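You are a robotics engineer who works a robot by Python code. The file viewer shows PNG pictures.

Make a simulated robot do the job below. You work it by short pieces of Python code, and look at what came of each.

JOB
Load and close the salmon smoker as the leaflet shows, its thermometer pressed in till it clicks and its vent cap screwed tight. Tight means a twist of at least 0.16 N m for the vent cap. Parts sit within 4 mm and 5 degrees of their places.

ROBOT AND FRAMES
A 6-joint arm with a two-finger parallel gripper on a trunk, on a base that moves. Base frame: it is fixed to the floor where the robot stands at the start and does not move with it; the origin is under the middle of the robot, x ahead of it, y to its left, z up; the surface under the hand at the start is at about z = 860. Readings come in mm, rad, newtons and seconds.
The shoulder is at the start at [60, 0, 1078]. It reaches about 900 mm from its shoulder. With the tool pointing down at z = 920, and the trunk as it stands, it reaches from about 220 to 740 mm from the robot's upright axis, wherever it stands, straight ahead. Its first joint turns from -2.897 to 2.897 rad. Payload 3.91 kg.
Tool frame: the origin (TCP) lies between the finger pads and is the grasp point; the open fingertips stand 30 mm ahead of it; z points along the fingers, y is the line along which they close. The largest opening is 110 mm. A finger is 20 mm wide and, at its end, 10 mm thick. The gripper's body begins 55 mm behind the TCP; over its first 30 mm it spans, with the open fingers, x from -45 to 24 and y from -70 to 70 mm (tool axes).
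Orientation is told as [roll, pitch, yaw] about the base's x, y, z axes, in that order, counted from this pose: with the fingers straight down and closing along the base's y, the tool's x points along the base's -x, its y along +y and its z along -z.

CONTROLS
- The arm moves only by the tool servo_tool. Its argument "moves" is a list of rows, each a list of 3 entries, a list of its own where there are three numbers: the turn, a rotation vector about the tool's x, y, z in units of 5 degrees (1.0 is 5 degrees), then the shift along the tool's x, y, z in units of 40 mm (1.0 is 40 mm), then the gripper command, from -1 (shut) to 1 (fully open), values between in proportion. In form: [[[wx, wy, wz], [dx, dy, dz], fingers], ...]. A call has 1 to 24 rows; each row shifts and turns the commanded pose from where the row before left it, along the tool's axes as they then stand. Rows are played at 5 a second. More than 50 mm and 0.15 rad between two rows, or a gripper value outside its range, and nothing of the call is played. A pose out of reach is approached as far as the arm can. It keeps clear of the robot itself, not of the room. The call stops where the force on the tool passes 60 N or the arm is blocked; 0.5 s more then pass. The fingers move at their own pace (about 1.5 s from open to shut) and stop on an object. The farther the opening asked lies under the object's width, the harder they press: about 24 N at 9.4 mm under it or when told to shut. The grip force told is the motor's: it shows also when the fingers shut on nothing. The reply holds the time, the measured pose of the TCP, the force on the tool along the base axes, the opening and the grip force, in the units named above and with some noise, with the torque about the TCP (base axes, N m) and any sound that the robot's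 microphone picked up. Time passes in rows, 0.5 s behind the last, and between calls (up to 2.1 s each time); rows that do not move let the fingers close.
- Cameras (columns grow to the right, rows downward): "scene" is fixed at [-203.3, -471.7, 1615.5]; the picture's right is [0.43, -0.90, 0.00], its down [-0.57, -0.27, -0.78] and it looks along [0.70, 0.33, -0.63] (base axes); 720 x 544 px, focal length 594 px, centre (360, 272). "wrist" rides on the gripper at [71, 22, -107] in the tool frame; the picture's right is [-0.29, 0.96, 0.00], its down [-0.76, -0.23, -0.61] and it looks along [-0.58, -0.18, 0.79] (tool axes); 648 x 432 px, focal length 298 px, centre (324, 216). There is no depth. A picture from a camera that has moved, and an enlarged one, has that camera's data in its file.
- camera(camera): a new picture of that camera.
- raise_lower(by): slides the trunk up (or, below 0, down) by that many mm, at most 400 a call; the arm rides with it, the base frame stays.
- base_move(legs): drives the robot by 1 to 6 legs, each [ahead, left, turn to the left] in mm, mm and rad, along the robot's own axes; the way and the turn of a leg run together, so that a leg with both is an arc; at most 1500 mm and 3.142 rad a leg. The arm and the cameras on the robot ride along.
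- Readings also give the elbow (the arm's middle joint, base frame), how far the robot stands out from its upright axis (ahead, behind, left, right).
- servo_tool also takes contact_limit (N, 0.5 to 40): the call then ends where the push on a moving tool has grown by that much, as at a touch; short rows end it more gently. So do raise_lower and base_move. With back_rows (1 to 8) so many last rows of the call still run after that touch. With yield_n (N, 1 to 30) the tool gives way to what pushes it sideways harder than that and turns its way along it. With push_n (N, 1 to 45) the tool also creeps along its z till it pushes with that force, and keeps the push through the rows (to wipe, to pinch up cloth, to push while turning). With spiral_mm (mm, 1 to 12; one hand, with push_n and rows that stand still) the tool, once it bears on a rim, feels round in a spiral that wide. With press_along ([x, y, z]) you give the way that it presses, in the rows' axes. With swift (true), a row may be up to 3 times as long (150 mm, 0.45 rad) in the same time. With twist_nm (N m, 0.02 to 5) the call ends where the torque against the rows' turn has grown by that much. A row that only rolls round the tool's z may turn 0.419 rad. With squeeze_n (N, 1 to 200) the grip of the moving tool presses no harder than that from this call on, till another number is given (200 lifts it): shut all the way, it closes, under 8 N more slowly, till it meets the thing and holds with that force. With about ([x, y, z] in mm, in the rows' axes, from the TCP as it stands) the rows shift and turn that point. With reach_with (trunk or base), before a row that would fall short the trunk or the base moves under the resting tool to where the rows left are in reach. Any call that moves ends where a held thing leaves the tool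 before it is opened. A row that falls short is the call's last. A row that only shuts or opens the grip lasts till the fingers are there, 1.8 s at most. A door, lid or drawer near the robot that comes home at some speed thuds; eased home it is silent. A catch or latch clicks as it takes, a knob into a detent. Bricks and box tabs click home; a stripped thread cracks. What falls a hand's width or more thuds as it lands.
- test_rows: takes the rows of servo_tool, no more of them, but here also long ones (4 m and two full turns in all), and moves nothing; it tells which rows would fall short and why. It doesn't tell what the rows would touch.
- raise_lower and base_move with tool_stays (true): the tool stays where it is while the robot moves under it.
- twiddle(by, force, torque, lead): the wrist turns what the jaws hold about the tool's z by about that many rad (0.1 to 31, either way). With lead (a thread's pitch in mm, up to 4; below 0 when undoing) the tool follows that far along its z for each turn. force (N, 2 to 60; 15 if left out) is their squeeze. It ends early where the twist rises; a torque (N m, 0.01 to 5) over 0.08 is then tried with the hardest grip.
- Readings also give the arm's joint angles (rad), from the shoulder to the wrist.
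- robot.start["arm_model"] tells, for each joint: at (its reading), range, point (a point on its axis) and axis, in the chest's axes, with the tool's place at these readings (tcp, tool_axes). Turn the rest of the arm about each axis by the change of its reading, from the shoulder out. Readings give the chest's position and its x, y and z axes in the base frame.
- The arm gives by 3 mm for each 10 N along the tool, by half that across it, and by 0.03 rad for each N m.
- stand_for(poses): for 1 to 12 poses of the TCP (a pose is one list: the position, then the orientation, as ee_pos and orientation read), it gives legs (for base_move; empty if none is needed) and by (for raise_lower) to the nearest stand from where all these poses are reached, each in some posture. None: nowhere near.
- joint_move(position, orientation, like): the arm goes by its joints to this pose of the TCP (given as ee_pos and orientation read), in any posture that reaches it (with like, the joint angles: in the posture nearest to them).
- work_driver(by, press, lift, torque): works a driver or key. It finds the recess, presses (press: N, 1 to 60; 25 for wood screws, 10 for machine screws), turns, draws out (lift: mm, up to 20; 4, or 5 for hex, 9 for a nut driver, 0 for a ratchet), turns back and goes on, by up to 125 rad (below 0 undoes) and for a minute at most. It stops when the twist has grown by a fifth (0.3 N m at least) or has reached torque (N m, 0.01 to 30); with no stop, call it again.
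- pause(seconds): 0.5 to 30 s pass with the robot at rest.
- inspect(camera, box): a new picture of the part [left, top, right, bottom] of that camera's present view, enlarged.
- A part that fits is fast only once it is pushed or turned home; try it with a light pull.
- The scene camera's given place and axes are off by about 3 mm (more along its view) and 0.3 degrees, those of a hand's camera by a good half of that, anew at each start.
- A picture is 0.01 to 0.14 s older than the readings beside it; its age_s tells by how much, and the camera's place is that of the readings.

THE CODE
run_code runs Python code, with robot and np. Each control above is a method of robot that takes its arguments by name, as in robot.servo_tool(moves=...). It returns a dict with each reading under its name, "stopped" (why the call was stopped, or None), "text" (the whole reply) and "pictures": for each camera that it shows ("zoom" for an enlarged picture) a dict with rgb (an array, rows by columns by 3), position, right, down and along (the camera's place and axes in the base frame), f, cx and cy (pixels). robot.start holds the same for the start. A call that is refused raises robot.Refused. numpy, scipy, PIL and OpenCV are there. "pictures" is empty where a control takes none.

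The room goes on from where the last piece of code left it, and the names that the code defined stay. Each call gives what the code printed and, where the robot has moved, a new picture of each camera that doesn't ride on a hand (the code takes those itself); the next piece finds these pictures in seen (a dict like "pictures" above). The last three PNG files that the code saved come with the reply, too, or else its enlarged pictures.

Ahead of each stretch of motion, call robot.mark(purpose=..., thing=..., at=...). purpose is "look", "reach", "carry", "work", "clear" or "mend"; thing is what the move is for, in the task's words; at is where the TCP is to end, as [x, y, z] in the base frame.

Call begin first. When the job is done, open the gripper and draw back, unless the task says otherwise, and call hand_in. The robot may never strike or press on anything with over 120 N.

Request:
begin()

```text
The code runs in /workdir/runs/start0.
time: 0.0
ee_pos: [353.5, -281.4, 1143.5]
orientation: [0.001, 0.0, 0.0]
force: [0.8, -0.1, -0.1]
torque: [0.01, 0.01, 0.0]
grip_width: 109.8
grip_force: 0.0
joint angles: [0.764, 0.304, 0.0, 1.436, 0.0, 1.401, -0.764]
elbow: [119.4, -54.0, 1434.0]
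trunk travel left (down, up): [-518.0, 72.0]
robot x, y, heading: [3.0, -1.0, -0.001]
stands out: [409.0, 296.0, 296.0, 351.0]
chest position: [0.1, 0.1, 1078.6]
chest axes: [[1.0, 0.0, -0.0003], [0.0, 1.0, 0.0001], [0.0003, -0.0001, 1.0]]
at 0 s; pictures: scene
```

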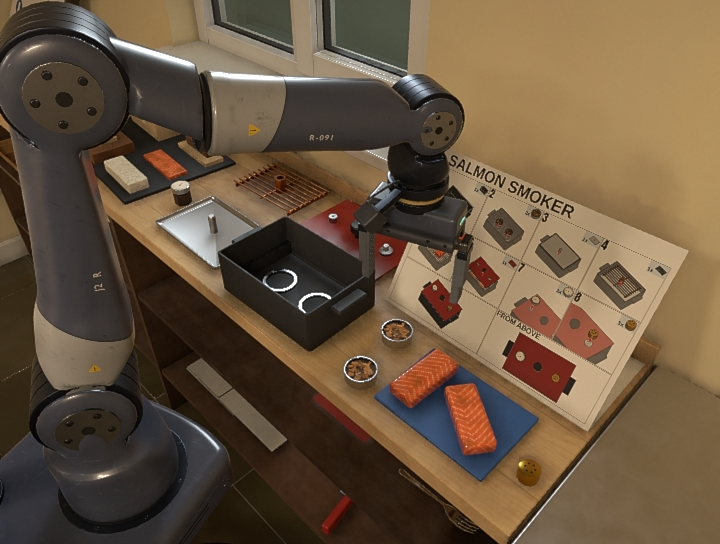

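```python
from PIL import Image
import numpy as np
def save(p,name):
    Image.fromarray(np.asarray(p['rgb']).astype(np.uint8)).save(name)
print(robot.start.keys())
print(robot.start['arm_model'])
r=robot.inspect(camera='scene',box=[380,140,700,440]); save(r['pictures']['zoom'],'a.png')
print(r['text'])
r=robot.camera(camera='wrist'); W0=r['pictures']['wrist']; save(W0,'b.png')
print({k:v for k,v in W0.items() if k!='rgb'})
r=robot.inspect(camera='scene',box=[140,140,420,360]); save(r['pictures']['zoom'],'c.png')
```

```text
dict_keys(['stopped', 'text', 'time', 'ee_pos', 'orientation', 'force', 'torque', 'grip_width', 'grip_force', 'joint angles', 'elbow', 'trunk travel left (down, up)', 'robot x, y, heading', 'stands out', 'chest position', 'chest axes', 'pictures', 'arm_model'])
{'at': [0.76358, 0.30421, 0.0, 1.43658, 0.0, 1.40098, -0.76358], 'range': [[-2.86234, 2.86234], [-1.46608, 2.05949], [0.0, 0.0], [0.03491, 2.6529], [-2.86234, 2.86234], [-2.00713, 2.00713], [-3.00197, 3.00197]], 'point': [[59.7, 0.1, -165.5], [59.7, 0.1, 0.2], [83.3, -22.5, 104.4], [117.7, -55.5, 356.5], [190.6, -125.2, 308.8], [353.2, -281.0, 270.2], [353.3, -281.0, 200.2]], 'axis': [[0.0003, -0.0001, -1.0], [0.6915, 0.7223, 0.0001], [0.0, 0.0, 0.0], [0.6915, 0.7223, 0.0001], [0.712, -0.6816, -0.1688], [0.6915, 0.7223, 0.0001], [0.0002, -0.0001, -1.0]], 'slides': [False, False, False, False, False, False, False], 'tcp': [353.3, -281.0, 65.2], 'tool_axes': [[-1.0, 0.0, -0.0002], [0.0, 1.0, -0.0001], [0.0002, -0.0001, -1.0]]}
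1.81 times; it has an f, cx and cy of its own
{'position': array([ 282.6, -259.1, 1249.2]), 'right': array([2.906e-01, 9.569e-01, 4.000e-04]), 'down': array([ 0.7601, -0.2309,  0.6075]), 'along': array([ 0.5813, -0.1762, -0.7944]), 'f': 298.2, 'cx': 324.0, 'cy': 216.0, 'age_s': 0.036}
at 0 s; pictures: a.png, b.png, c.png
```

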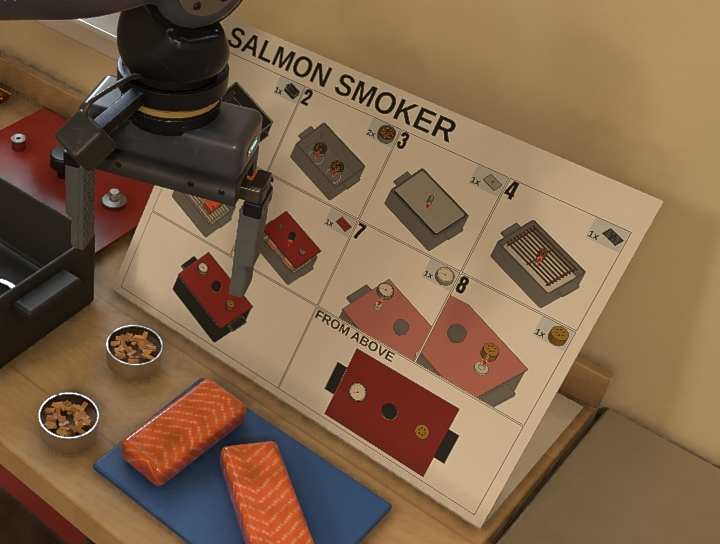

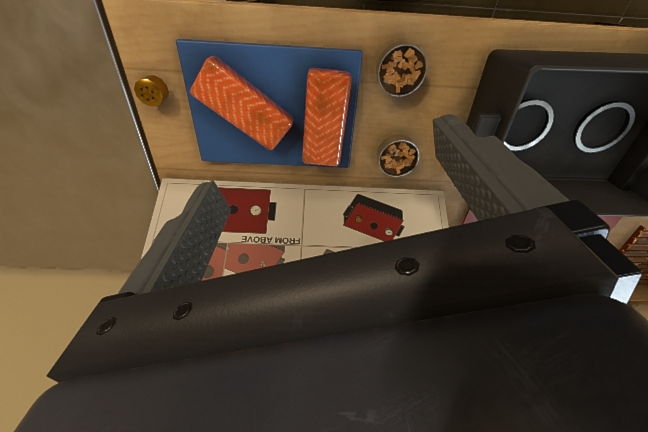

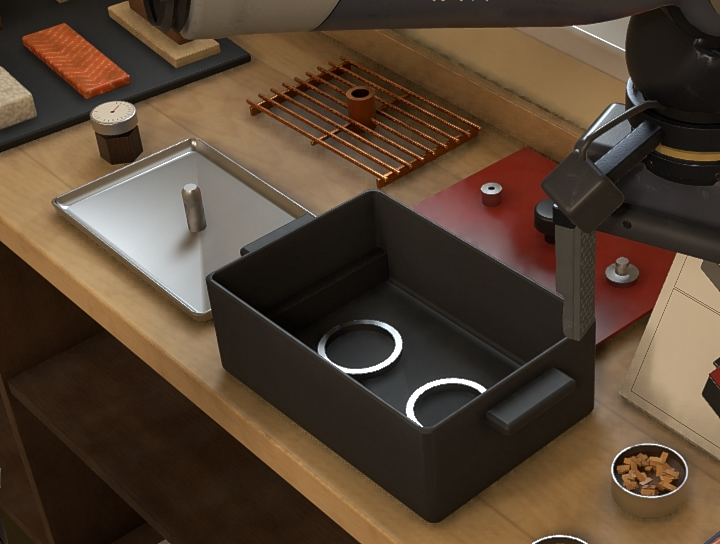

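```python
def zoom(box,name,cam='scene'):
    r=robot.inspect(camera=cam,box=box); p=r['pictures']['zoom']; save(p,name); return p
S0=robot.start['pictures']['scene']
print({k:v for k,v in S0.items() if k!='rgb'})
z=zoom([470,175,610,285],'a.png')
z=zoom([560,230,690,330],'b.png')
z=zoom([400,225,530,335],'c.png')
```

```text
{'position': array([-203.3, -471.7, 1615.5]), 'right': array([ 0.4263, -0.9046,  0.    ]), 'down': array([-0.5706, -0.2689, -0.7759]), 'along': array([ 0.7019,  0.3308, -0.6308]), 'f': 593.7, 'cx': 360.0, 'cy': 272.0, 'age_s': 0.126}
at 0 s; pictures: a.png, b.png, c.png
```

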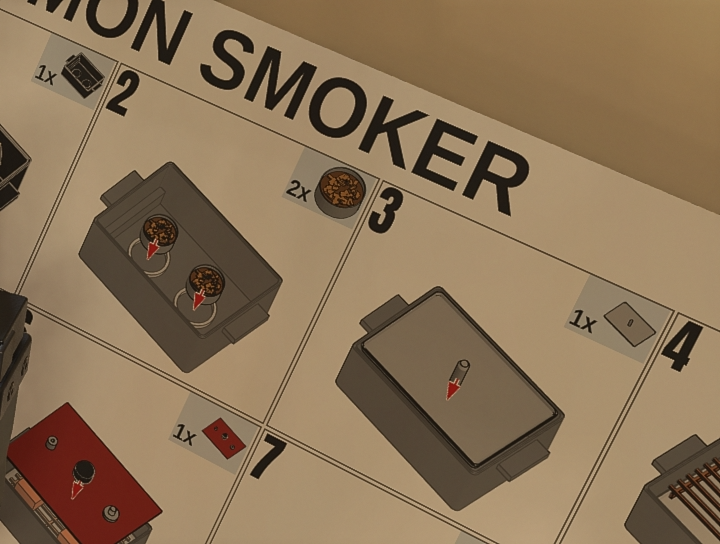

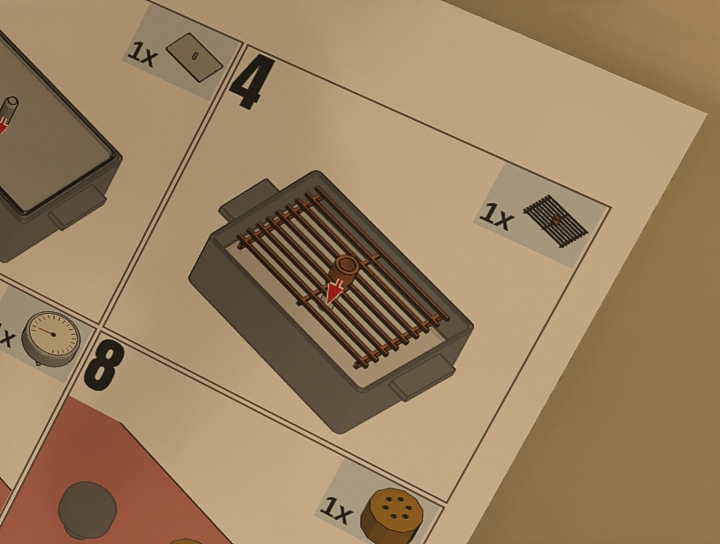

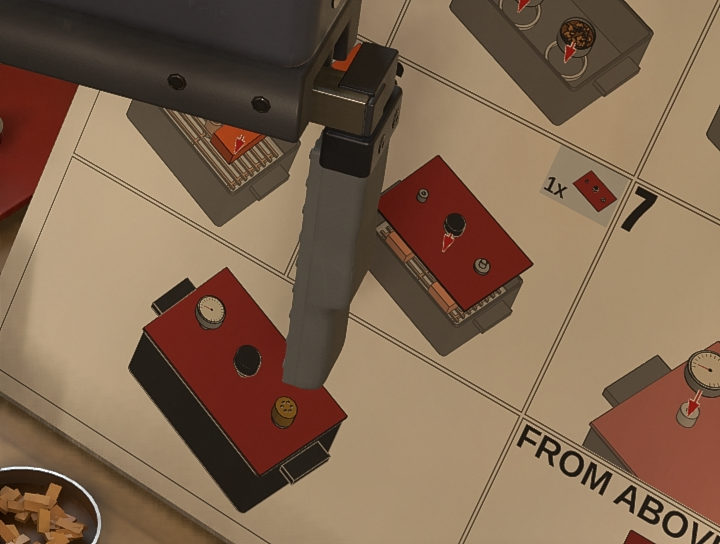

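```python
z=zoom([485,280,645,410],'a.png')
z=zoom([150,170,270,270],'b.png')
z=zoom([225,150,345,230],'c.png')
```

```text
at 0 s; pictures: a.png, b.png, c.png
```

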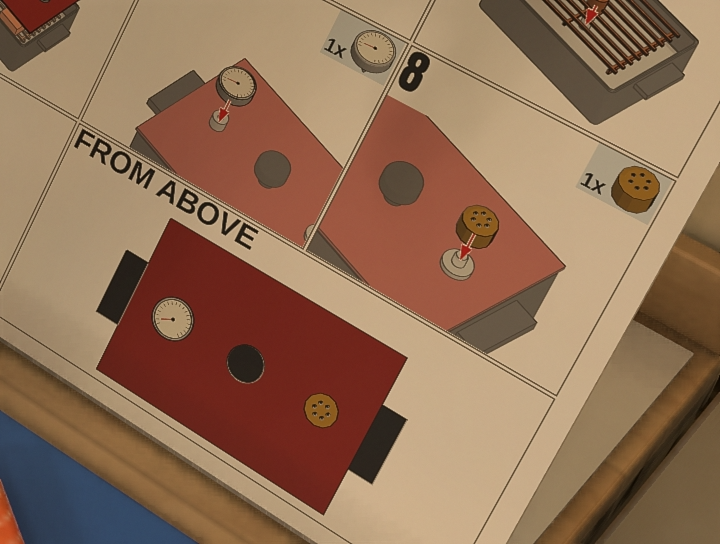

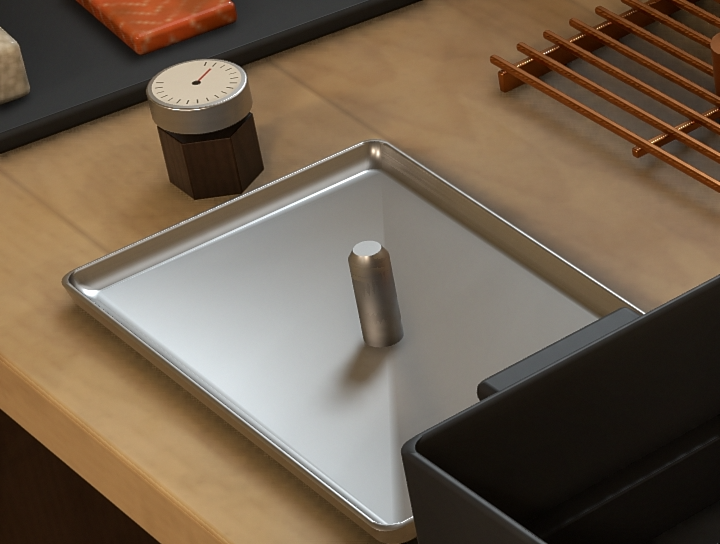

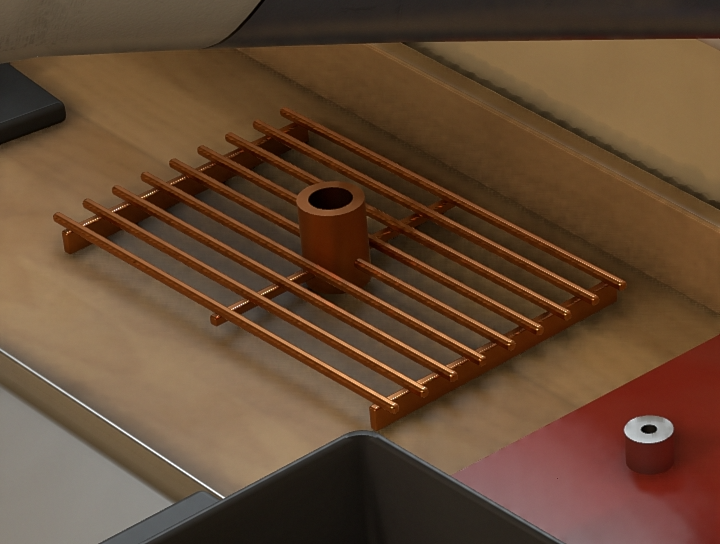

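```python
def ray(p,u,v):
    d=np.array(p['along'])+np.array(p['right'])*(u-p['cx'])/p['f']+np.array(p['down'])*(v-p['cy'])/p['f']
    return np.array(p['position'],float),d/np.linalg.norm(d)
def atz(p,u,v,z):
    o,d=ray(p,u,v); return o+d*(z-o[2])/d[2]
def proj(p,X):
    X=np.asarray(X,float)-np.array(p['position'])
    a=X@np.array(p['along'])
    return np.stack([p['cx']+p['f']*(X@np.array(p['right']))/a,p['cy']+p['f']*(X@np.array(p['down']))/a],-1)
def tri(*obs):
    A=np.zeros((3,3));b=np.zeros(3);R=[]
    for p,u,v in obs:
        o,d=ray(p,u,v);M=np.eye(3)-np.outer(d,d);A+=M;b+=M@o;R.append((o,M))
    X=np.linalg.solve(A,b)
    return X,[round(float(np.linalg.norm(M@(X-o))),1) for o,M in R]
np.set_printoptions(precision=2,suppress=True)
Zc=zoom([330,305,430,400],'a.png')
print({k:v for k,v in Zc.items() if k!='rgb'},Zc['rgb'].shape)
Wc=zoom([330,30,480,190],'b.png','wrist')
print({k:v for k,v in Wc.items() if k!='rgb'},Wc['rgb'].shape)
Wb=zoom([460,30,648,220],'c.png','wrist')
```

```text
{'position': array([-203.3, -471.7, 1615.5]), 'right': array([ 0.43, -0.9 ,  0.  ]), 'down': array([-0.57, -0.27, -0.78]), 'along': array([ 0.7 ,  0.33, -0.63]), 'f': 3399.8, 'cx': 245.5, 'cy': -189.0, 'age_s': 0.126} (544, 720, 3)
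{'position': array([ 282.6, -259.1, 1249.2]), 'right': array([0.29, 0.96, 0.  ]), 'down': array([ 0.76, -0.23,  0.61]), 'along': array([ 0.58, -0.18, -0.79]), 'f': 805.1, 'cx': 105.3, 'cy': 502.2, 'age_s': 0.036} (432, 648, 3)
at 0 s; pictures: a.png, b.png, c.png
```

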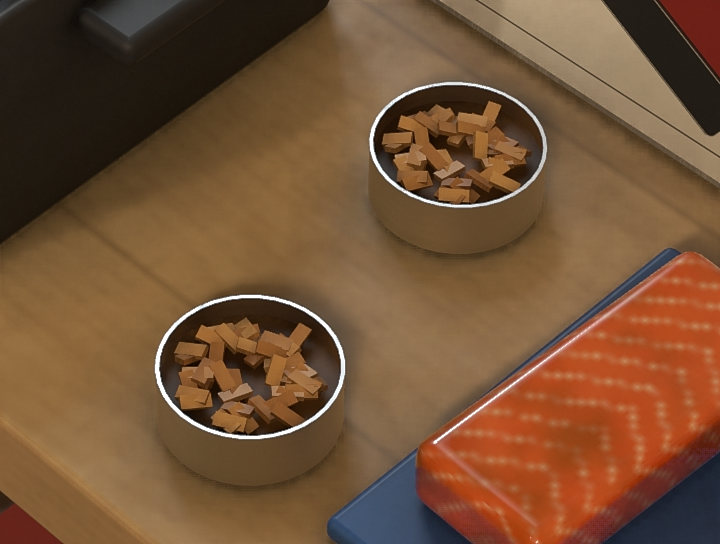

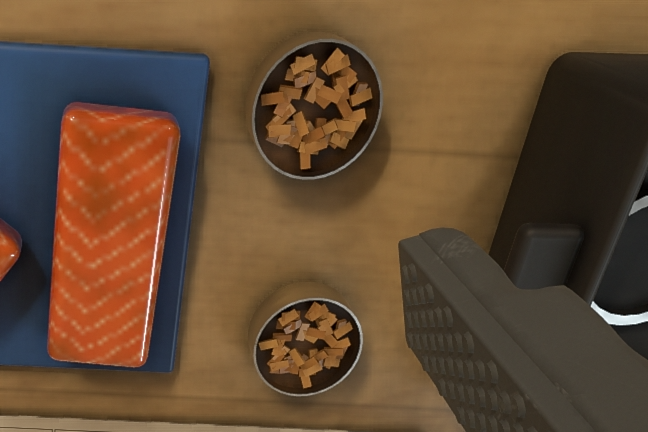

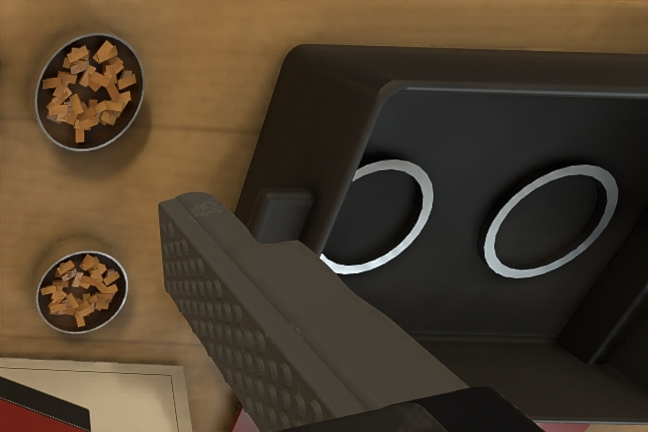

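```python
import cv2
from scipy.optimize import least_squares
from scipy import ndimage as ndi
def back(p,uv,z):
    uv=np.asarray(uv,float).reshape(-1,2)
    d=np.array(p['along'])[None]+np.outer((uv[:,0]-p['cx'])/p['f'],p['right'])+np.outer((uv[:,1]-p['cy'])/p['f'],p['down'])
    o=np.array(p['position'],float)
    return o+d*((z-o[2])/d[:,2])[:,None]
def circ(p,uv,z):
    P=back(p,uv,z)[:,:2]
    c=P.mean(0)
    s=least_squares(lambda q:np.linalg.norm(P-q[:2],axis=1)-q[2],[c[0],c[1],20],loss='soft_l1',f_scale=0.5)
    return s.x,np.std(s.fun)
def circ2(obs,x0):
    def f(q):
        return np.concatenate([(np.linalg.norm(back(p,uv,q[2])[:,:2]-q[:2],axis=1)-q[3])/np.sqrt(len(uv))*10 for p,uv in obs])
    s=least_squares(f,x0,loss='soft_l1'); return s.x,np.std(s.fun)
def ridge(p,c,r,z,w=4,n=72,mode='max',chan=None):
    img=np.asarray(p['rgb']).astype(float)
    g=img.min(2) if chan is None else chan(img)
    out=[]
    for a in np.linspace(0,2*np.pi,n,endpoint=False):
        rr=np.linspace(r-w,r+w,81)
        X=np.stack([c[0]+rr*np.cos(a),c[1]+rr*np.sin(a),np.full_like(rr,z)],1)
        uv=proj(p,X)
        val=ndi.map_coordinates(g,[uv[:,1]-.5,uv[:,0]-.5],order=1,mode='nearest')
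        val=ndi.gaussian_filter1d(val,2)
        if mode=='max': i=np.argmax(val)
        elif mode=='fall': i=np.argmin(np.gradient(val))
        else: i=np.argmax(np.gradient(val))
        out.append(uv[i])
    return np.array(out)
def draw(p,pts,name,col=(0,255,0)):
    im=np.ascontiguousarray(np.asarray(p['rgb']).astype(np.uint8)).copy()
    for u,v in np.asarray(pts).reshape(-1,2):
        cv2.circle(im,(int(round(u-.5)),int(round(v-.5))),1,col,-1)
    Image.fromarray(im).save(name)
for a,b in [((250,367),(317,109)),((458,145),(308,347))]:
    X,e=tri((Zc,*a),(Wc,*b)); print(X,e)
    u1=ridge(Zc,X,27,X[2]);u2=ridge(Wc,X,27,X[2])
    print(circ(Zc,u1,X[2]),circ(Wc,u2,X[2]),circ2([(Zc,u1),(Wc,u2)],[*X,27]))
Zb=zoom([205,205,385,360],'a.png')
```

```text
[ 376.11 -198.88  894.42] [1.0, 1.0]
(array([ 376.95, -199.7 ,   26.04]), np.float64(0.047037772583900586)) (array([ 377.13, -198.13,   25.57]), np.float64(0.06259645819776426)) (array([ 377.78, -198.54,  893.04,   25.87]), np.float64(0.6350300485153582))
[ 480.86 -217.95  895.12] [1.6, 1.6]
(array([ 482.44, -218.99,   26.01]), np.float64(0.05575204078224292)) (array([ 481.02, -216.93,   25.54]), np.float64(0.047536057612470435)) (array([ 481.54, -218.02,  895.37,   25.74]), np.float64(1.0802278875077305))
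at 0 s; pictures: a.png
```

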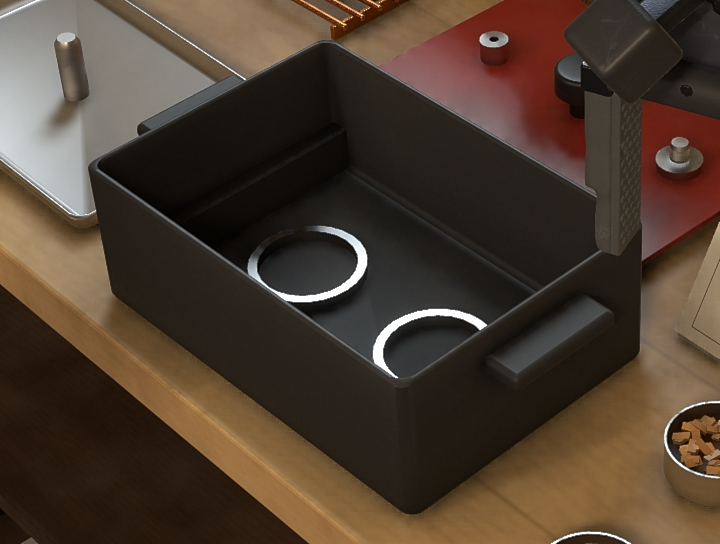

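```python
X,e=tri((Zb,308,264),(Wb,551,222)); print(X,e)
for p in (Zb,Wb):
    ui=ridge(p,X,29,X[2],w=5,mode='rise');uo=ridge(p,X,35,X[2],w=5,mode='fall')
    print(circ(p,ui,X[2]),circ(p,uo,X[2]))
zr=X[2]
X2=atz(Zb,436,350,zr);print(X2)
for p,nm in ((Zb,'a.png'),(Wb,'b.png')):
    ui=ridge(p,X2,29,zr,w=5,mode='rise');uo=ridge(p,X2,35,zr,w=5,mode='fall')
    print(circ(p,ui,zr),circ(p,uo,zr)); draw(p,np.vstack([ui,uo]),nm)
print('box near corner top',tri((Zb,402,386),(Wb,385,86)))
print('box near corner bottom',tri((Zb,413,514),(Wb,294,47)))
print('board corner',tri((Zc,328,524),(Wc,208,54)),tri((Zc,672,249),(Wc,175,372)))
for z in (950,960,970):
    print(z,[atz(Zb,u,v,z) for u,v in [(402,388),(89,166),(327,40)]])
```

```text
[514.5   33.77 891.54] [0.7, 0.7]
(array([515.89,  35.36,  27.2 ]), np.float64(0.568598437992129)) (array([515.86,  35.06,  32.23]), np.float64(0.7502019233972846))
(array([515.25,  32.44,  26.51]), np.float64(0.10792304813730767)) (array([515.21,  32.49,  31.58]), np.float64(0.11340512948677418))
[483.83 -61.13 891.54]
(array([482.96, -62.77,  28.34]), np.float64(1.9484709343041695)) (array([483.44, -62.58,  33.42]), np.float64(2.015437258880658))
(array([483.83, -61.92,  26.71]), np.float64(1.9926952046497066)) (array([483.99, -61.72,  31.6 ]), np.float64(1.1335794805552402))
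box near corner top (array([389.65, -98.72, 960.88]), [0.6, 0.6])
box near corner bottom (array([388.95, -98.45, 877.86]), [0.8, 0.8])
board corner (array([ 347.14, -235.84,  877.73]), [1.3, 1.3]) (array([ 488.76, -284.4 ,  871.71]), [2.1, 2.1])
950 [array([398.55, -92.51, 950.  ]), array([477.21, 140.25, 950.  ]), array([633.6 ,  87.88, 950.  ])]
960 [array([389.51, -98.21, 960.  ]), array([466.98, 131.05, 960.  ]), array([621.02,  79.48, 960.  ])]
970 [array([ 380.47, -103.91,  970.  ]), array([456.76, 121.86, 970.  ]), array([608.45,  71.07, 970.  ])]
at 0 s; pictures: a.png, b.png
```

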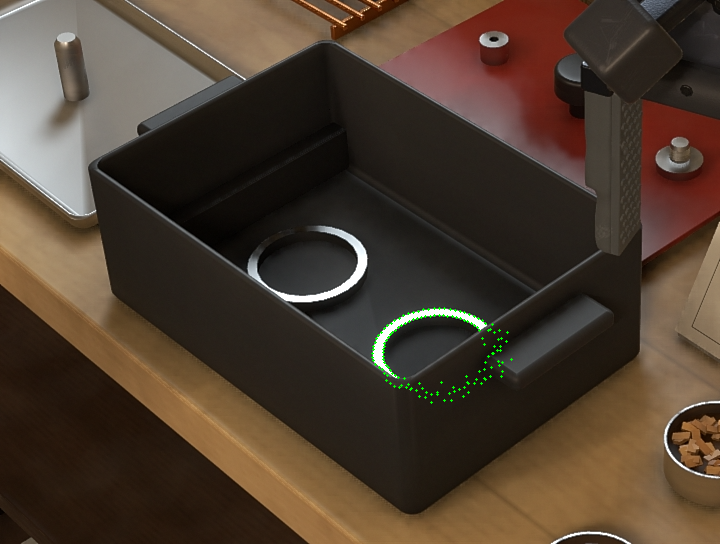

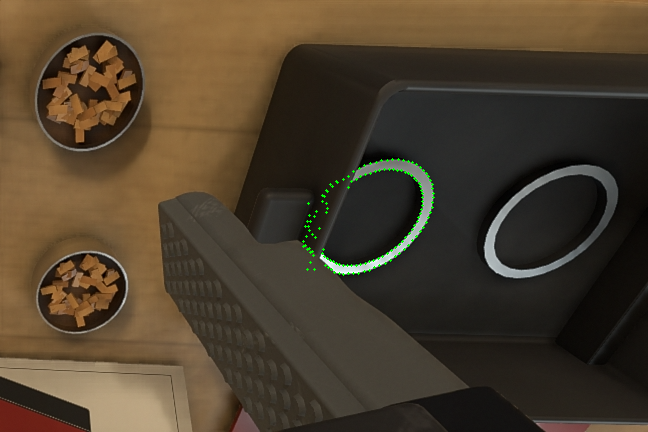

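```python
def gam(p,name,g=0.55):
    im=(255*(np.asarray(p['rgb'])/255.)**g).astype(np.uint8); Image.fromarray(im).save(name)
Zr=zoom([235,225,335,305],'a.png'); gam(Zr,'a.png')
Wr=zoom([560,85,648,170],'b.png','wrist'); gam(Wr,'b.png')
Zf=zoom([370,335,560,495],'c.png')
```

```text
at 0 s; pictures: a.png, b.png, c.png
```

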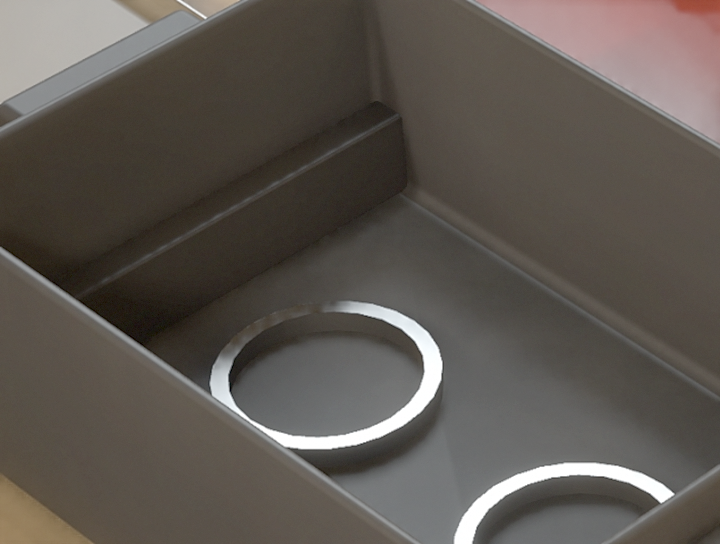

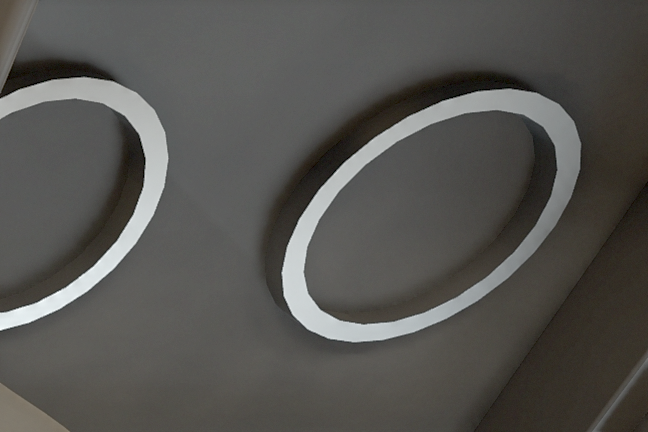

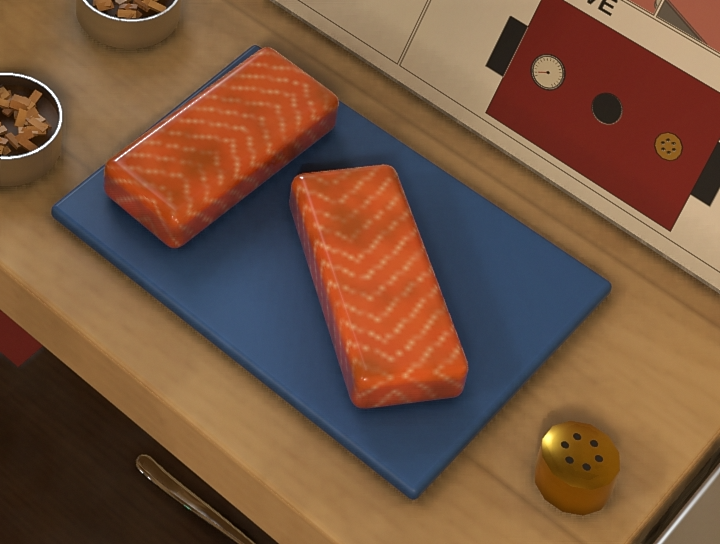

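```python
from scipy.spatial.transform import Rotation as Rot, Slerp
R0=np.diag([-1.,1,-1])
def RM(o): return Rot.from_euler('xyz',o).as_matrix()@R0
def RY(deg,roll=0,pitch=0): return RM(np.radians([roll,pitch,deg]))
state=dict(robot.start); G=[1.0]; LOG=[]
def gw(w): return float(np.clip(w/55-1,-1,1))
def upd(r,show=True):
    for k,v in r.items():
        if k not in('pictures',): state[k]=v
    LOG.append(r['text'])
    if show:
        print('t',r.get('time'),'pos',r.get('ee_pos'),'ori',np.degrees(r.get('orientation')),'F',r.get('force'),'T',r.get('torque'),'w',r.get('grip_width'),r.get('grip_force'),'stop',r.get('stopped'))
        known=('time','ee_pos','orientation','force:','torque','grip_width','grip_force','joint angles','elbow','trunk travel','robot x','stands out','chest')
        for l in r['text'].split('\n'):
            if not l.startswith(known): print('   >',l)
    return r
def cur(): return np.array(state['ee_pos'],float),RM(state['orientation'])
def torows(poses,start=None):
    p,R=cur() if start is None else start
    rows=[]
    for q,Q,g in poses:
        w=Rot.from_matrix(R.T@Q).as_rotvec(); d=R.T@(q-p)
        rows.append([list(map(float,np.degrees(w)/5)),list(map(float,d/40)),float(g)]); p,R=q,Q
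    return rows
def plan(wps,v=42,wv=0.13,blend=30,acc=14):
    # wps: (pos, R or None, grip command or None); rounded corners, eased ends
    p,R=cur(); P=[p];Rs=[R];Gs=[G[0]]
    for q,Q,g in wps:
        P.append(np.array(q,float));Rs.append(Rs[-1] if Q is None else Q);Gs.append(Gs[-1] if g is None else g)
    L=[max(np.linalg.norm(P[i+1]-P[i]),Rot.from_matrix(Rs[i].T@Rs[i+1]).magnitude()*v/wv,1e-3) for i in range(len(wps))]
    S=np.concatenate([[0],np.cumsum(L)]); sl=Slerp(S,Rot.from_matrix(np.array(Rs))); P=np.array(P)
    lin=lambda s:np.array([np.interp(s,S,P[:,k]) for k in range(3)])
    def pos(s):
        for i in range(1,len(S)-1):
            b=min(blend,L[i-1]/2,L[i]/2)
            if abs(s-S[i])<b:
                t=(s-S[i]+b)/(2*b); return (1-t)**2*lin(S[i]-b)+2*t*(1-t)*P[i]+t*t*lin(S[i]+b)
        return lin(s)
    n=1
    while True:
        st=np.array([min(v,acc*(i+1),acc*(n-i)) for i in range(n)],float)
        if st.sum()>=S[-1]: break
        n+=1
    ss=np.minimum(np.cumsum(st)*S[-1]/st.sum(),S[-1])
    return [(pos(s),sl(s).as_matrix(),np.interp(s,S,Gs)) for s in ss]
def go(wps,v=42,wv=0.13,blend=30,acc=14,tail=(),test=False,**kw):
    poses=plan(wps,v,wv,blend,acc); rows=torows(poses)
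    for g in tail: rows.append([[0,0,0],[0,0,0],float(rows[-1][2] if g is None else g)])
    if test:
        print(len(rows),robot.test_rows(moves=rows[:24])['text']); return
    for i in range(0,len(rows),24):
        r=upd(robot.servo_tool(moves=rows[i:i+24],**kw)); G[0]=rows[i:i+24][-1][2]
        if r['stopped']: break
    return r
def grip(g,n=1,**kw):
    G[0]=g; return upd(robot.servo_tool(moves=[[[0,0,0],[0,0,0],float(g)]]*n,**kw))
def wrist(name='a.png'):
    p=robot.camera(camera='wrist')['pictures']['wrist']; p['tcp']=cur(); save(p,name); return p
# cup height from its lower edge
for z in (868,872,876): print(z, proj(Zc,[[377+26.3*np.cos(a),-199.7+26.3*np.sin(a),z] for a in np.linspace(0,6.28,100)])[:,1].max())
robot.mark(purpose='reach',thing='wood chip cup',at=[377.5,-198.5,912])
r=go([([377.5,-198.5,965],RY(-18.5),gw(74))])
print(r['pictures'].keys())
W1=wrist('a.png')
z=zoom([400,160,520,290],'b.png')
```

```text
868 500.36881400064067
872 491.0525201927529
876 481.68639034417515
t 2.1 pos [378.4, -197.5, 964.6] ori [ -0.11   0.   -18.56] F [-0.1, -0.7, -0.2] T [-0.05, 0.02, -0.01] w 73.4 0.0 stop None
   > joints allow a turn about the tool's z of: [3.142, -2.793]
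dict_keys([])
at 2 s; pictures: scene, a.png, b.png
```

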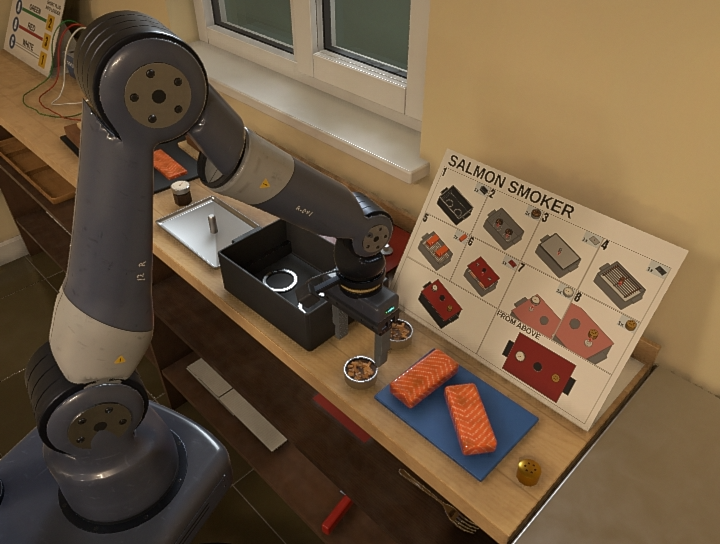

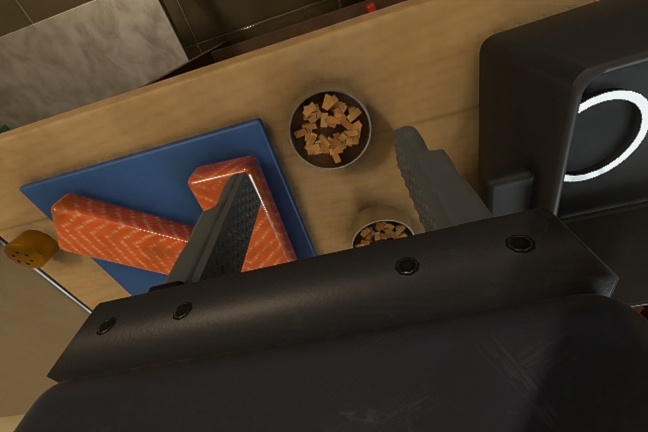

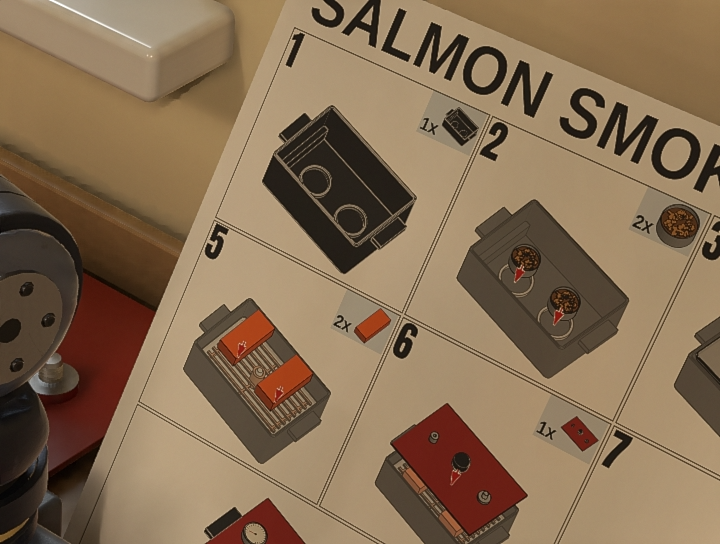

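```python
def zavg(box,cam='scene',n=4):
    ps=[robot.inspect(camera=cam,box=box)['pictures']['zoom'] for _ in range(n)]
    p=dict(ps[0]); p['rgb']=np.mean([np.asarray(q['rgb'],float) for q in ps],0)
    for k in ('position','right','down','along'): p[k]=np.mean([q[k] for q in ps],0)
    p['tcp']=cur(); p['spread']=np.std([q['position'] for q in ps],0)
    return p
P5=zavg([408,226,468,274]); gam(P5,'a.png',0.7)
P6=zavg([453,252,513,300]); gam(P6,'b.png',0.7)
P2=zavg([473,204,533,252]); P1=zavg([425,180,485,228]); P4=zavg([585,254,655,312]); P3=zavg([527,230,587,280])
PL=zavg([380,140,700,440])
W1c=zavg([275,80,385,180],'wrist'); print(W1c['spread'])
u=ridge(W1c,[377.5,-198.5],26,894,w=3); draw(W1c,u,'c.png')
print(circ(W1c,u,894))
u2=ridge(Wc,[377,-198],26,894); u1=ridge(Zc,[377,-199.7],26,894)
print(circ2([(W1c,u),(Wc,u2)],[377,-198,894,26]))
for z in (890,892,894,896): print(z,circ(W1c,u,z)[0],circ(Wc,u2,z)[0],circ(Zc,u1,z)[0])
```

```text
[0. 0. 0.]
(array([ 378.13, -197.65,   26.3 ]), np.float64(2.1268356291553148))
(array([ 377.32, -198.  ,  894.33,   25.69]), np.float64(1.825936443036187))
890 [ 379.52 -198.6    26.89] [ 378.3  -197.37   25.9 ] [ 380.52 -198.04   26.21]
892 [ 378.82 -198.13   26.59] [ 377.77 -197.71   25.75] [ 378.91 -198.79   26.14]
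894 [ 378.13 -197.65   26.3 ] [ 377.24 -198.06   25.61] [ 377.3  -199.54   26.07]
896 [ 377.43 -197.17   26.  ] [ 376.71 -198.4    25.47] [ 375.69 -200.3    25.99]
at 2 s; pictures: a.png, b.png, c.png
```

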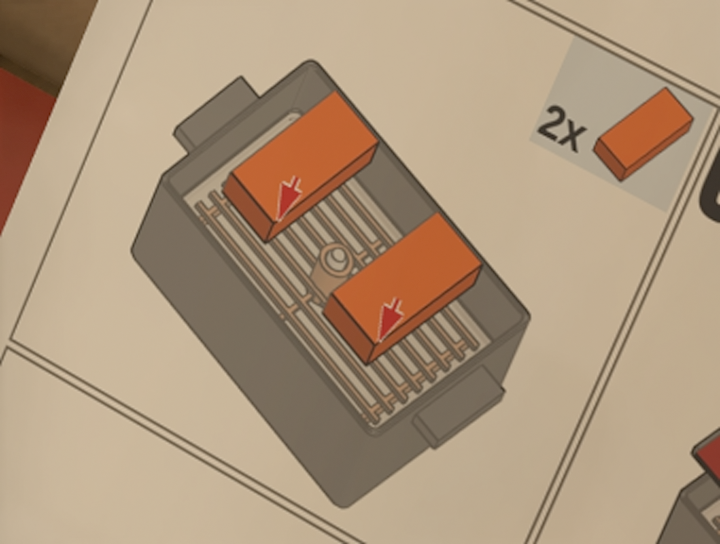

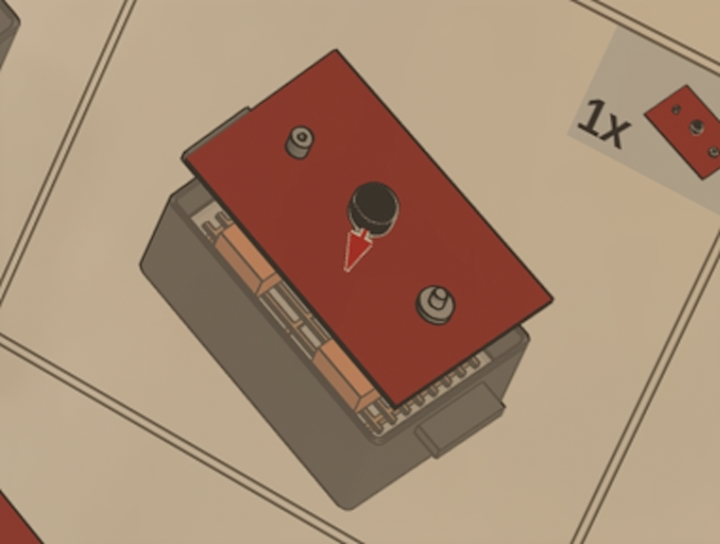

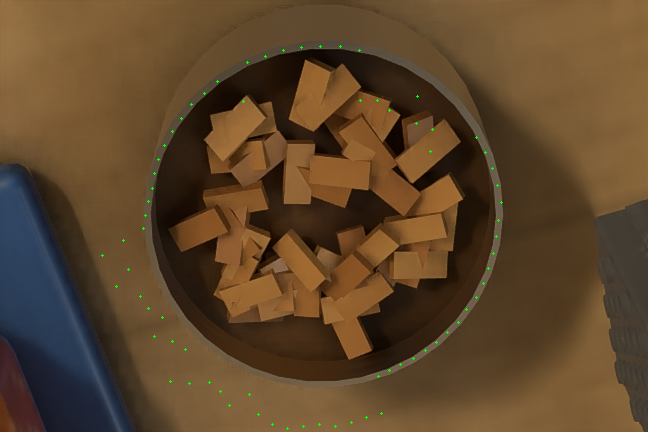

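```python
grey=lambda im: im[...,2]-0.45*im[...,0]
u=ridge(W1c,[377.5,-198.5],25.8,894,w=2,chan=grey); draw(W1c,u,'c.png')
u2=ridge(Wc,[377,-198],25.8,894,w=2,chan=grey)
print(circ2([(W1c,u),(Wc,u2)],[377,-198,894,26]))
for z in (888,890,892,894,896): print(z,circ(W1c,u,z),circ(Wc,u2,z)[0],circ(Zc,u1,z)[0])
W1r=zavg([548,70,648,200],'wrist'); save(W1r,'a.png')
W1f=zavg([0,110,320,320],'wrist'); save(W1f,'b.png')
W1cap=zavg([0,215,90,285],'wrist')
print(W1['position'],W1['tcp'])
```

```text
(array([ 377.18, -197.99,  893.56,   25.59]), np.float64(1.1771112542948317))
888 (array([ 378.42, -199.49,   26.49]), np.float64(1.4189186742124837)) [ 378.88 -197.02   25.97] [ 382.13 -197.28   26.28]
890 (array([ 377.74, -199.  ,   26.2 ]), np.float64(1.40323082732203)) [ 378.35 -197.37   25.83] [ 380.52 -198.04   26.21]
892 (array([ 377.07, -198.52,   25.92]), np.float64(1.387544055377255)) [ 377.81 -197.71   25.68] [ 378.91 -198.79   26.14]
894 (array([ 376.39, -198.04,   25.63]), np.float64(1.3718584805586675)) [ 377.28 -198.06   25.54] [ 377.3  -199.54   26.07]
896 (array([ 375.71, -197.56,   25.34]), np.float64(1.356174117355617)) [ 376.75 -198.4    25.4 ] [ 375.69 -200.3    25.99]
[ 316.3 -155.3 1071. ] (array([ 378.4, -197.5,  964.6]), array([[-0.95,  0.32, -0.  ],
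       [ 0.32,  0.95, -0.  ],
       [-0.  , -0.  , -1.  ]]))
at 2 s; pictures: c.png, a.png, b.png
```

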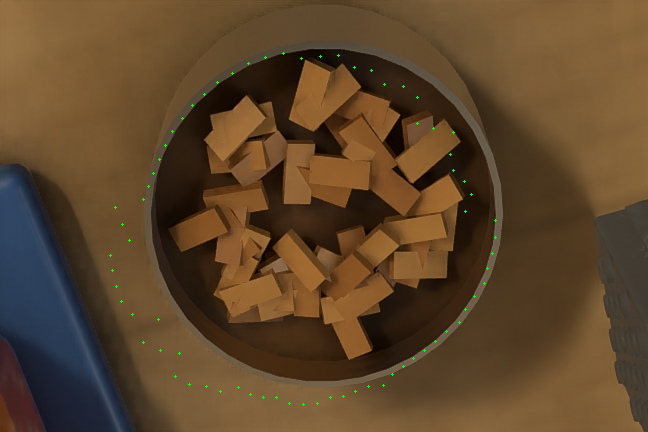

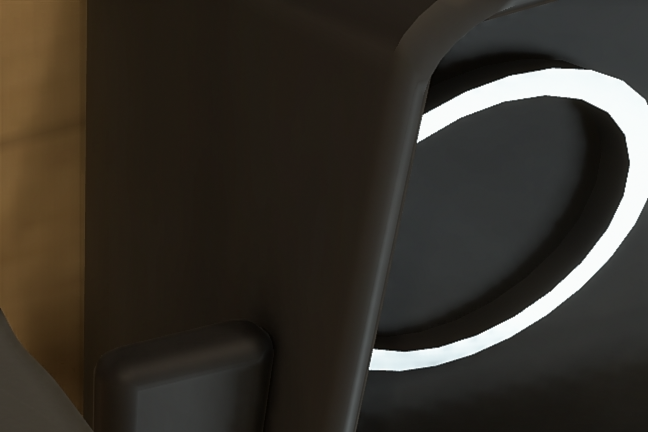

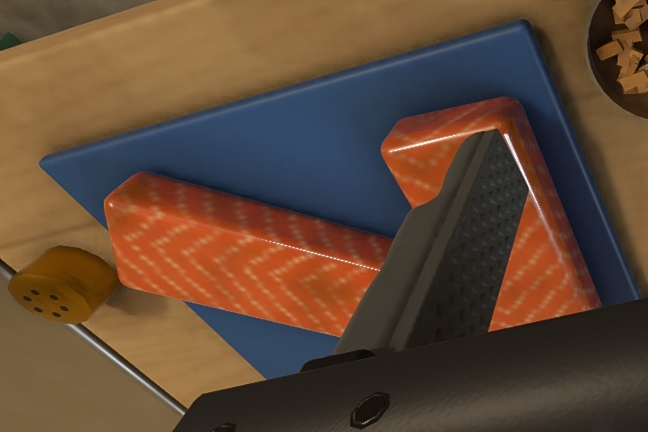

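```python
def fitc(p,seed,z,w=1.5,mode='max',chan=None,name=None,keep=None):
    c,_=circ(p,seed,z)
    for _ in range(2):
        u=ridge(p,c,c[2],z,w=w,mode=mode,chan=chan,n=120)
        H,Wd=np.asarray(p['rgb']).shape[:2]
        u=u[(u[:,0]>3)&(u[:,0]<Wd-3)&(u[:,1]>3)&(u[:,1]<H-3)]
        if keep is not None: u=u[keep(u[:,0],u[:,1])]
        for _ in range(3):
            c,s=circ(p,u,z); e=np.abs(np.linalg.norm(back(p,u,z)[:,:2]-c[:2],axis=1)-c[2]); u=u[e<max(0.25,2*s)]
    if name: draw(p,u,name)
    return u
uA1=fitc(W1c,[(148,216),(326,45),(499,210),(318,383),(173,131),(458,316)],894,chan=grey,name='c.png')
uA0=u2
print(circ2([(W1c,uA1),(Wc,uA0)],[377,-198,894,26]))
for z in (884,888,890,892,894,896): print(z,circ(W1c,uA1,z),circ(Wc,u2,z)[0],circ(Zc,u1,z)[0])
uR1=fitc(W1r,[(420,140),(545,96),(627,165),(560,275),(400,352)],888,mode='rise',keep=lambda u,v:u>430-(v-115)*0.19,name='a.png')
uR0=fitc(Wb,[(356,180),(395,169),(421,198),(390,250),(340,266)],888,mode='rise',keep=lambda u,v:u>362-(v-170)*0.4,name='b.png')
for z in (880,884,888,892): print(z,circ(W1r,uR1,z),circ(Wb,uR0,z))
```

```text
(array([ 379.96, -196.24,  883.09,   26.26]), np.float64(0.1931872672137649))
884 (array([ 379.44, -196.12,   26.07]), np.float64(0.04516369666652721)) [ 379.95 -196.34   26.26] [ 385.34 -195.77   26.43]
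888 (array([ 378.08, -195.25,   25.51]), np.float64(0.04419761853610217)) [ 378.88 -197.02   25.97] [ 382.13 -197.28   26.28]
890 (array([ 377.41, -194.81,   25.23]), np.float64(0.04371457983549713)) [ 378.35 -197.37   25.83] [ 380.52 -198.04   26.21]
892 (array([ 376.73, -194.37,   24.95]), np.float64(0.04323154136899773)) [ 377.81 -197.71   25.68] [ 378.91 -198.79   26.14]
894 (array([ 376.06, -193.94,   24.67]), np.float64(0.042748503130497245)) [ 377.28 -198.06   25.54] [ 377.3  -199.54   26.07]
896 (array([ 375.38, -193.5 ,   24.4 ]), np.float64(0.04226546511321982)) [ 376.75 -198.4    25.4 ] [ 375.69 -200.3    25.99]
880 (array([488.15, -54.57,  27.12]), np.float64(0.08763039983090833)) (array([490.43, -55.18,  27.36]), np.float64(0.11655759985688445))
884 (array([484.55, -56.68,  26.55]), np.float64(0.08579520732509201)) (array([488.18, -57.39,  27.07]), np.float64(0.11529478364609445))
888 (array([480.95, -58.79,  25.99]), np.float64(0.08396001491035478)) (array([485.93, -59.6 ,  26.77]), np.float64(0.11403196762129521))
892 (array([477.35, -60.89,  25.42]), np.float64(0.08212482258043569)) (array([483.68, -61.81,  26.47]), np.float64(0.11276915177889905))
at 2 s; pictures: c.png, a.png, b.png
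```

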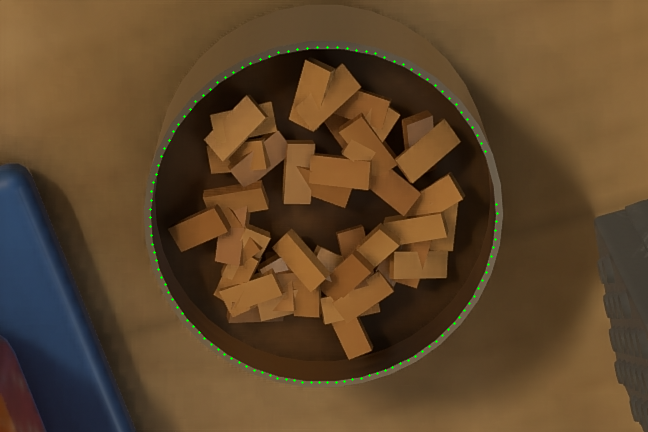

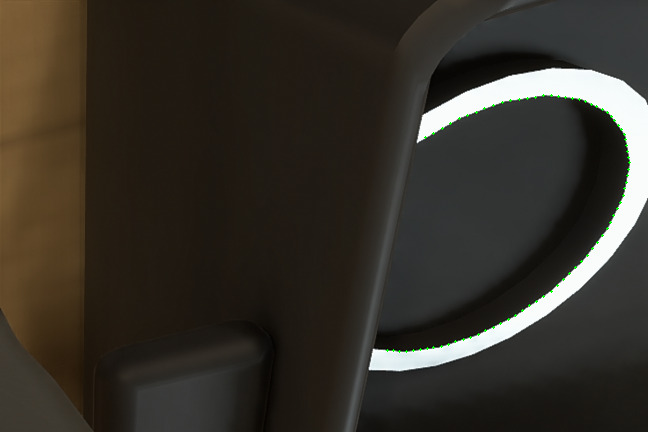

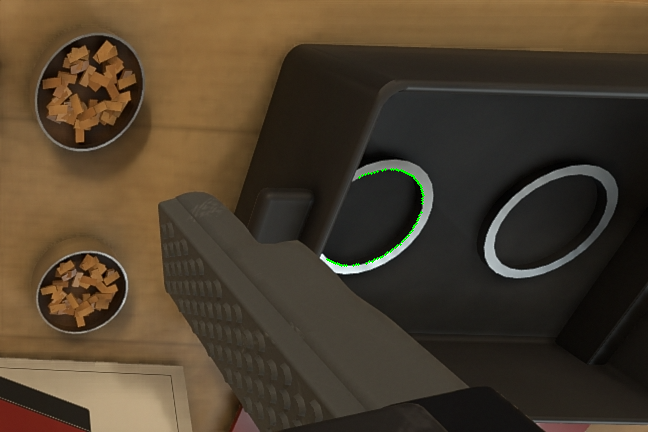

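```python
CAL={'w':np.zeros(6),'s':np.zeros(6)}
def corr(p,c=None,extra=None):
    kind='s' if abs(p['position'][0]+203.3)<1 else 'w'
    c=CAL[kind] if c is None else c[kind]
    if extra is not None: c=c+extra
    A=np.stack([p['right'],p['down'],p['along']],1).astype(float)
    B=A@Rot.from_rotvec(np.radians(c[3:])).as_matrix()
    q=dict(p); q['position']=np.array(p['position'])+A@c[:3]; q['right'],q['down'],q['along']=B.T
    return q
CIR={};COBS=[];PTS={};POBS=[];PRI=[]
def addc(name,view,p,u,init=None):
    if name not in CIR: CIR[name]=np.array(init,float)
    u=np.asarray(u,float); COBS.append((name,view,p,u[np.linspace(0,len(u)-1,min(24,len(u))).astype(int)]))
def addp(name,view,p,uv,init=None,sig=0.5):
    if name not in PTS: PTS[name]=np.array(init,float)
    POBS.append((name,view,p,np.array(uv,float),sig))
VN={}
def ba(show=True):
    cn=list(CIR);pn=list(PTS);vs=sorted({o[1] for o in COBS+POBS if o[1]!='s'})
    x0=np.concatenate([CAL['w'],CAL['s']]+[CIR[k] for k in cn]+[PTS[k] for k in pn]+[VN.get(v,np.zeros(6)) for v in vs])
    def un(x):
        c={'w':x[:6],'s':x[6:12]};i=12
        C={k:x[i+4*j:i+4*j+4] for j,k in enumerate(cn)};i+=4*len(cn)
        P={k:x[i+3*j:i+3*j+3] for j,k in enumerate(pn)};i+=3*len(pn)
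        V={k:x[i+6*j:i+6*j+6] for j,k in enumerate(vs)}
        return c,C,P,V
    def f(x,rep=False):
        c,C,P,V=un(x)
        r=[c['w']/[1.5,1.5,2,.17,.17,.17],c['s']/[3,3,5,.3,.3,.3]]+[V[v]/[.3,.3,.3,.06,.06,.06] for v in vs]
        for n,v,p,u in COBS:
            q=corr(p,c,V.get(v));k=C[n]
            e=np.linalg.norm(back(q,u,k[2])[:,:2]-k[:2],axis=1)-k[3]
            if v=='s': e=e-e.mean()*0.8
            r.append(e/(0.3 if v=='s' else 0.1)*np.sqrt(3/len(u)))
            if rep: print('  ',n,v,round(float(np.sqrt((e**2).mean())),2),end=';')
        for n,v,p,uv,sg in POBS:
            q=corr(p,c,V.get(v)); e=(proj(q,P[n])-uv)*((P[n]-q['position'])@q['along'])/q['f']; r.append(e/sg)
            if rep: print('  ',n,v,e,end=';')
        for g in PRI: r.append(np.atleast_1d(g(C,P,c)))
        return np.concatenate(r)
    s=least_squares(f,x0); c,C,P,V=un(s.x); CAL.update(c);CIR.update(C);PTS.update(P);VN.update(V)
    sd=un(np.sqrt(np.diag(np.linalg.pinv(s.jac.T@s.jac))))
    if show:
        f(s.x,True);print();print('cost',s.cost,CAL)
        for k in cn: print(k,C[k],sd[1][k])
        for k in pn: print(k,P[k],sd[2][k])
addc('cupA','s',Zc,u1,[379,-196,882,26]);addc('cupA','0',Wc,uA0);addc('cupA','1',W1c,uA1)
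addc('cupB','s',Zc,ridge(Zc,[482.4,-219],26,895.1),[487,-217,882,26]);addc('cupB','0',Wc,ridge(Wc,[481,-216.9],25.5,895.1,w=2,chan=grey))
addc('ringN','0',Wb,uR0,[493,-52,874,27.5]);addc('ringN','1',W1r,uR1)
uF0=fitc(Wr,[(304,270),(370,163),(495,110),(535,155),(470,262),(360,323)],874,mode='rise')
uFs=fitc(Zr,[(229,385),(325,313),(424,368),(325,436)],874,mode='rise',name='a.png')
addc('ringF','0',Wr,uF0,[525,45,874,27.5]);addc('ringF','s',Zr,uFs)
PRI.append(lambda C,P,c:[(C['cupA'][2]-C['cupB'][2])/.2,(C['cupA'][3]-C['cupB'][3])/.03,(C['ringN'][2]-C['ringF'][2])/.2,(C['ringN'][3]-C['ringF'][3])/.05])
ba()
Zcap=zavg([505,448,555,492]); save(Zcap,'b.png'); gam(W1cap,'c.png',0.7)
```

```text
cupA s 0.12;   cupA 0 0.15;   cupA 1 0.19;   cupB s 0.11;   cupB 0 0.11;   ringN 0 0.41;   ringN 1 0.31;   ringF 0 0.78;   ringF s 0.23;
cost 191.34334534088347 {'w': array([-1.48, -1.05, -2.5 ,  0.31,  0.4 ,  0.33]), 's': array([-2.15,  2.81, -1.55, -0.06, -0.19,  0.21])}
cupA [ 376.5  -193.46  885.55   26.17] [1.29 1.27 1.84 0.08]
cupB [ 483.42 -212.63  885.57   26.19] [1.33 1.29 1.86 0.08]
ringN [487.46 -50.75 881.39  26.95] [1.45 1.53 2.07 0.11]
ringF [519.11  45.4  880.94  26.56] [1.57 1.81 2.09 0.11]
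at 2 s; pictures: a.png, b.png, c.png
```

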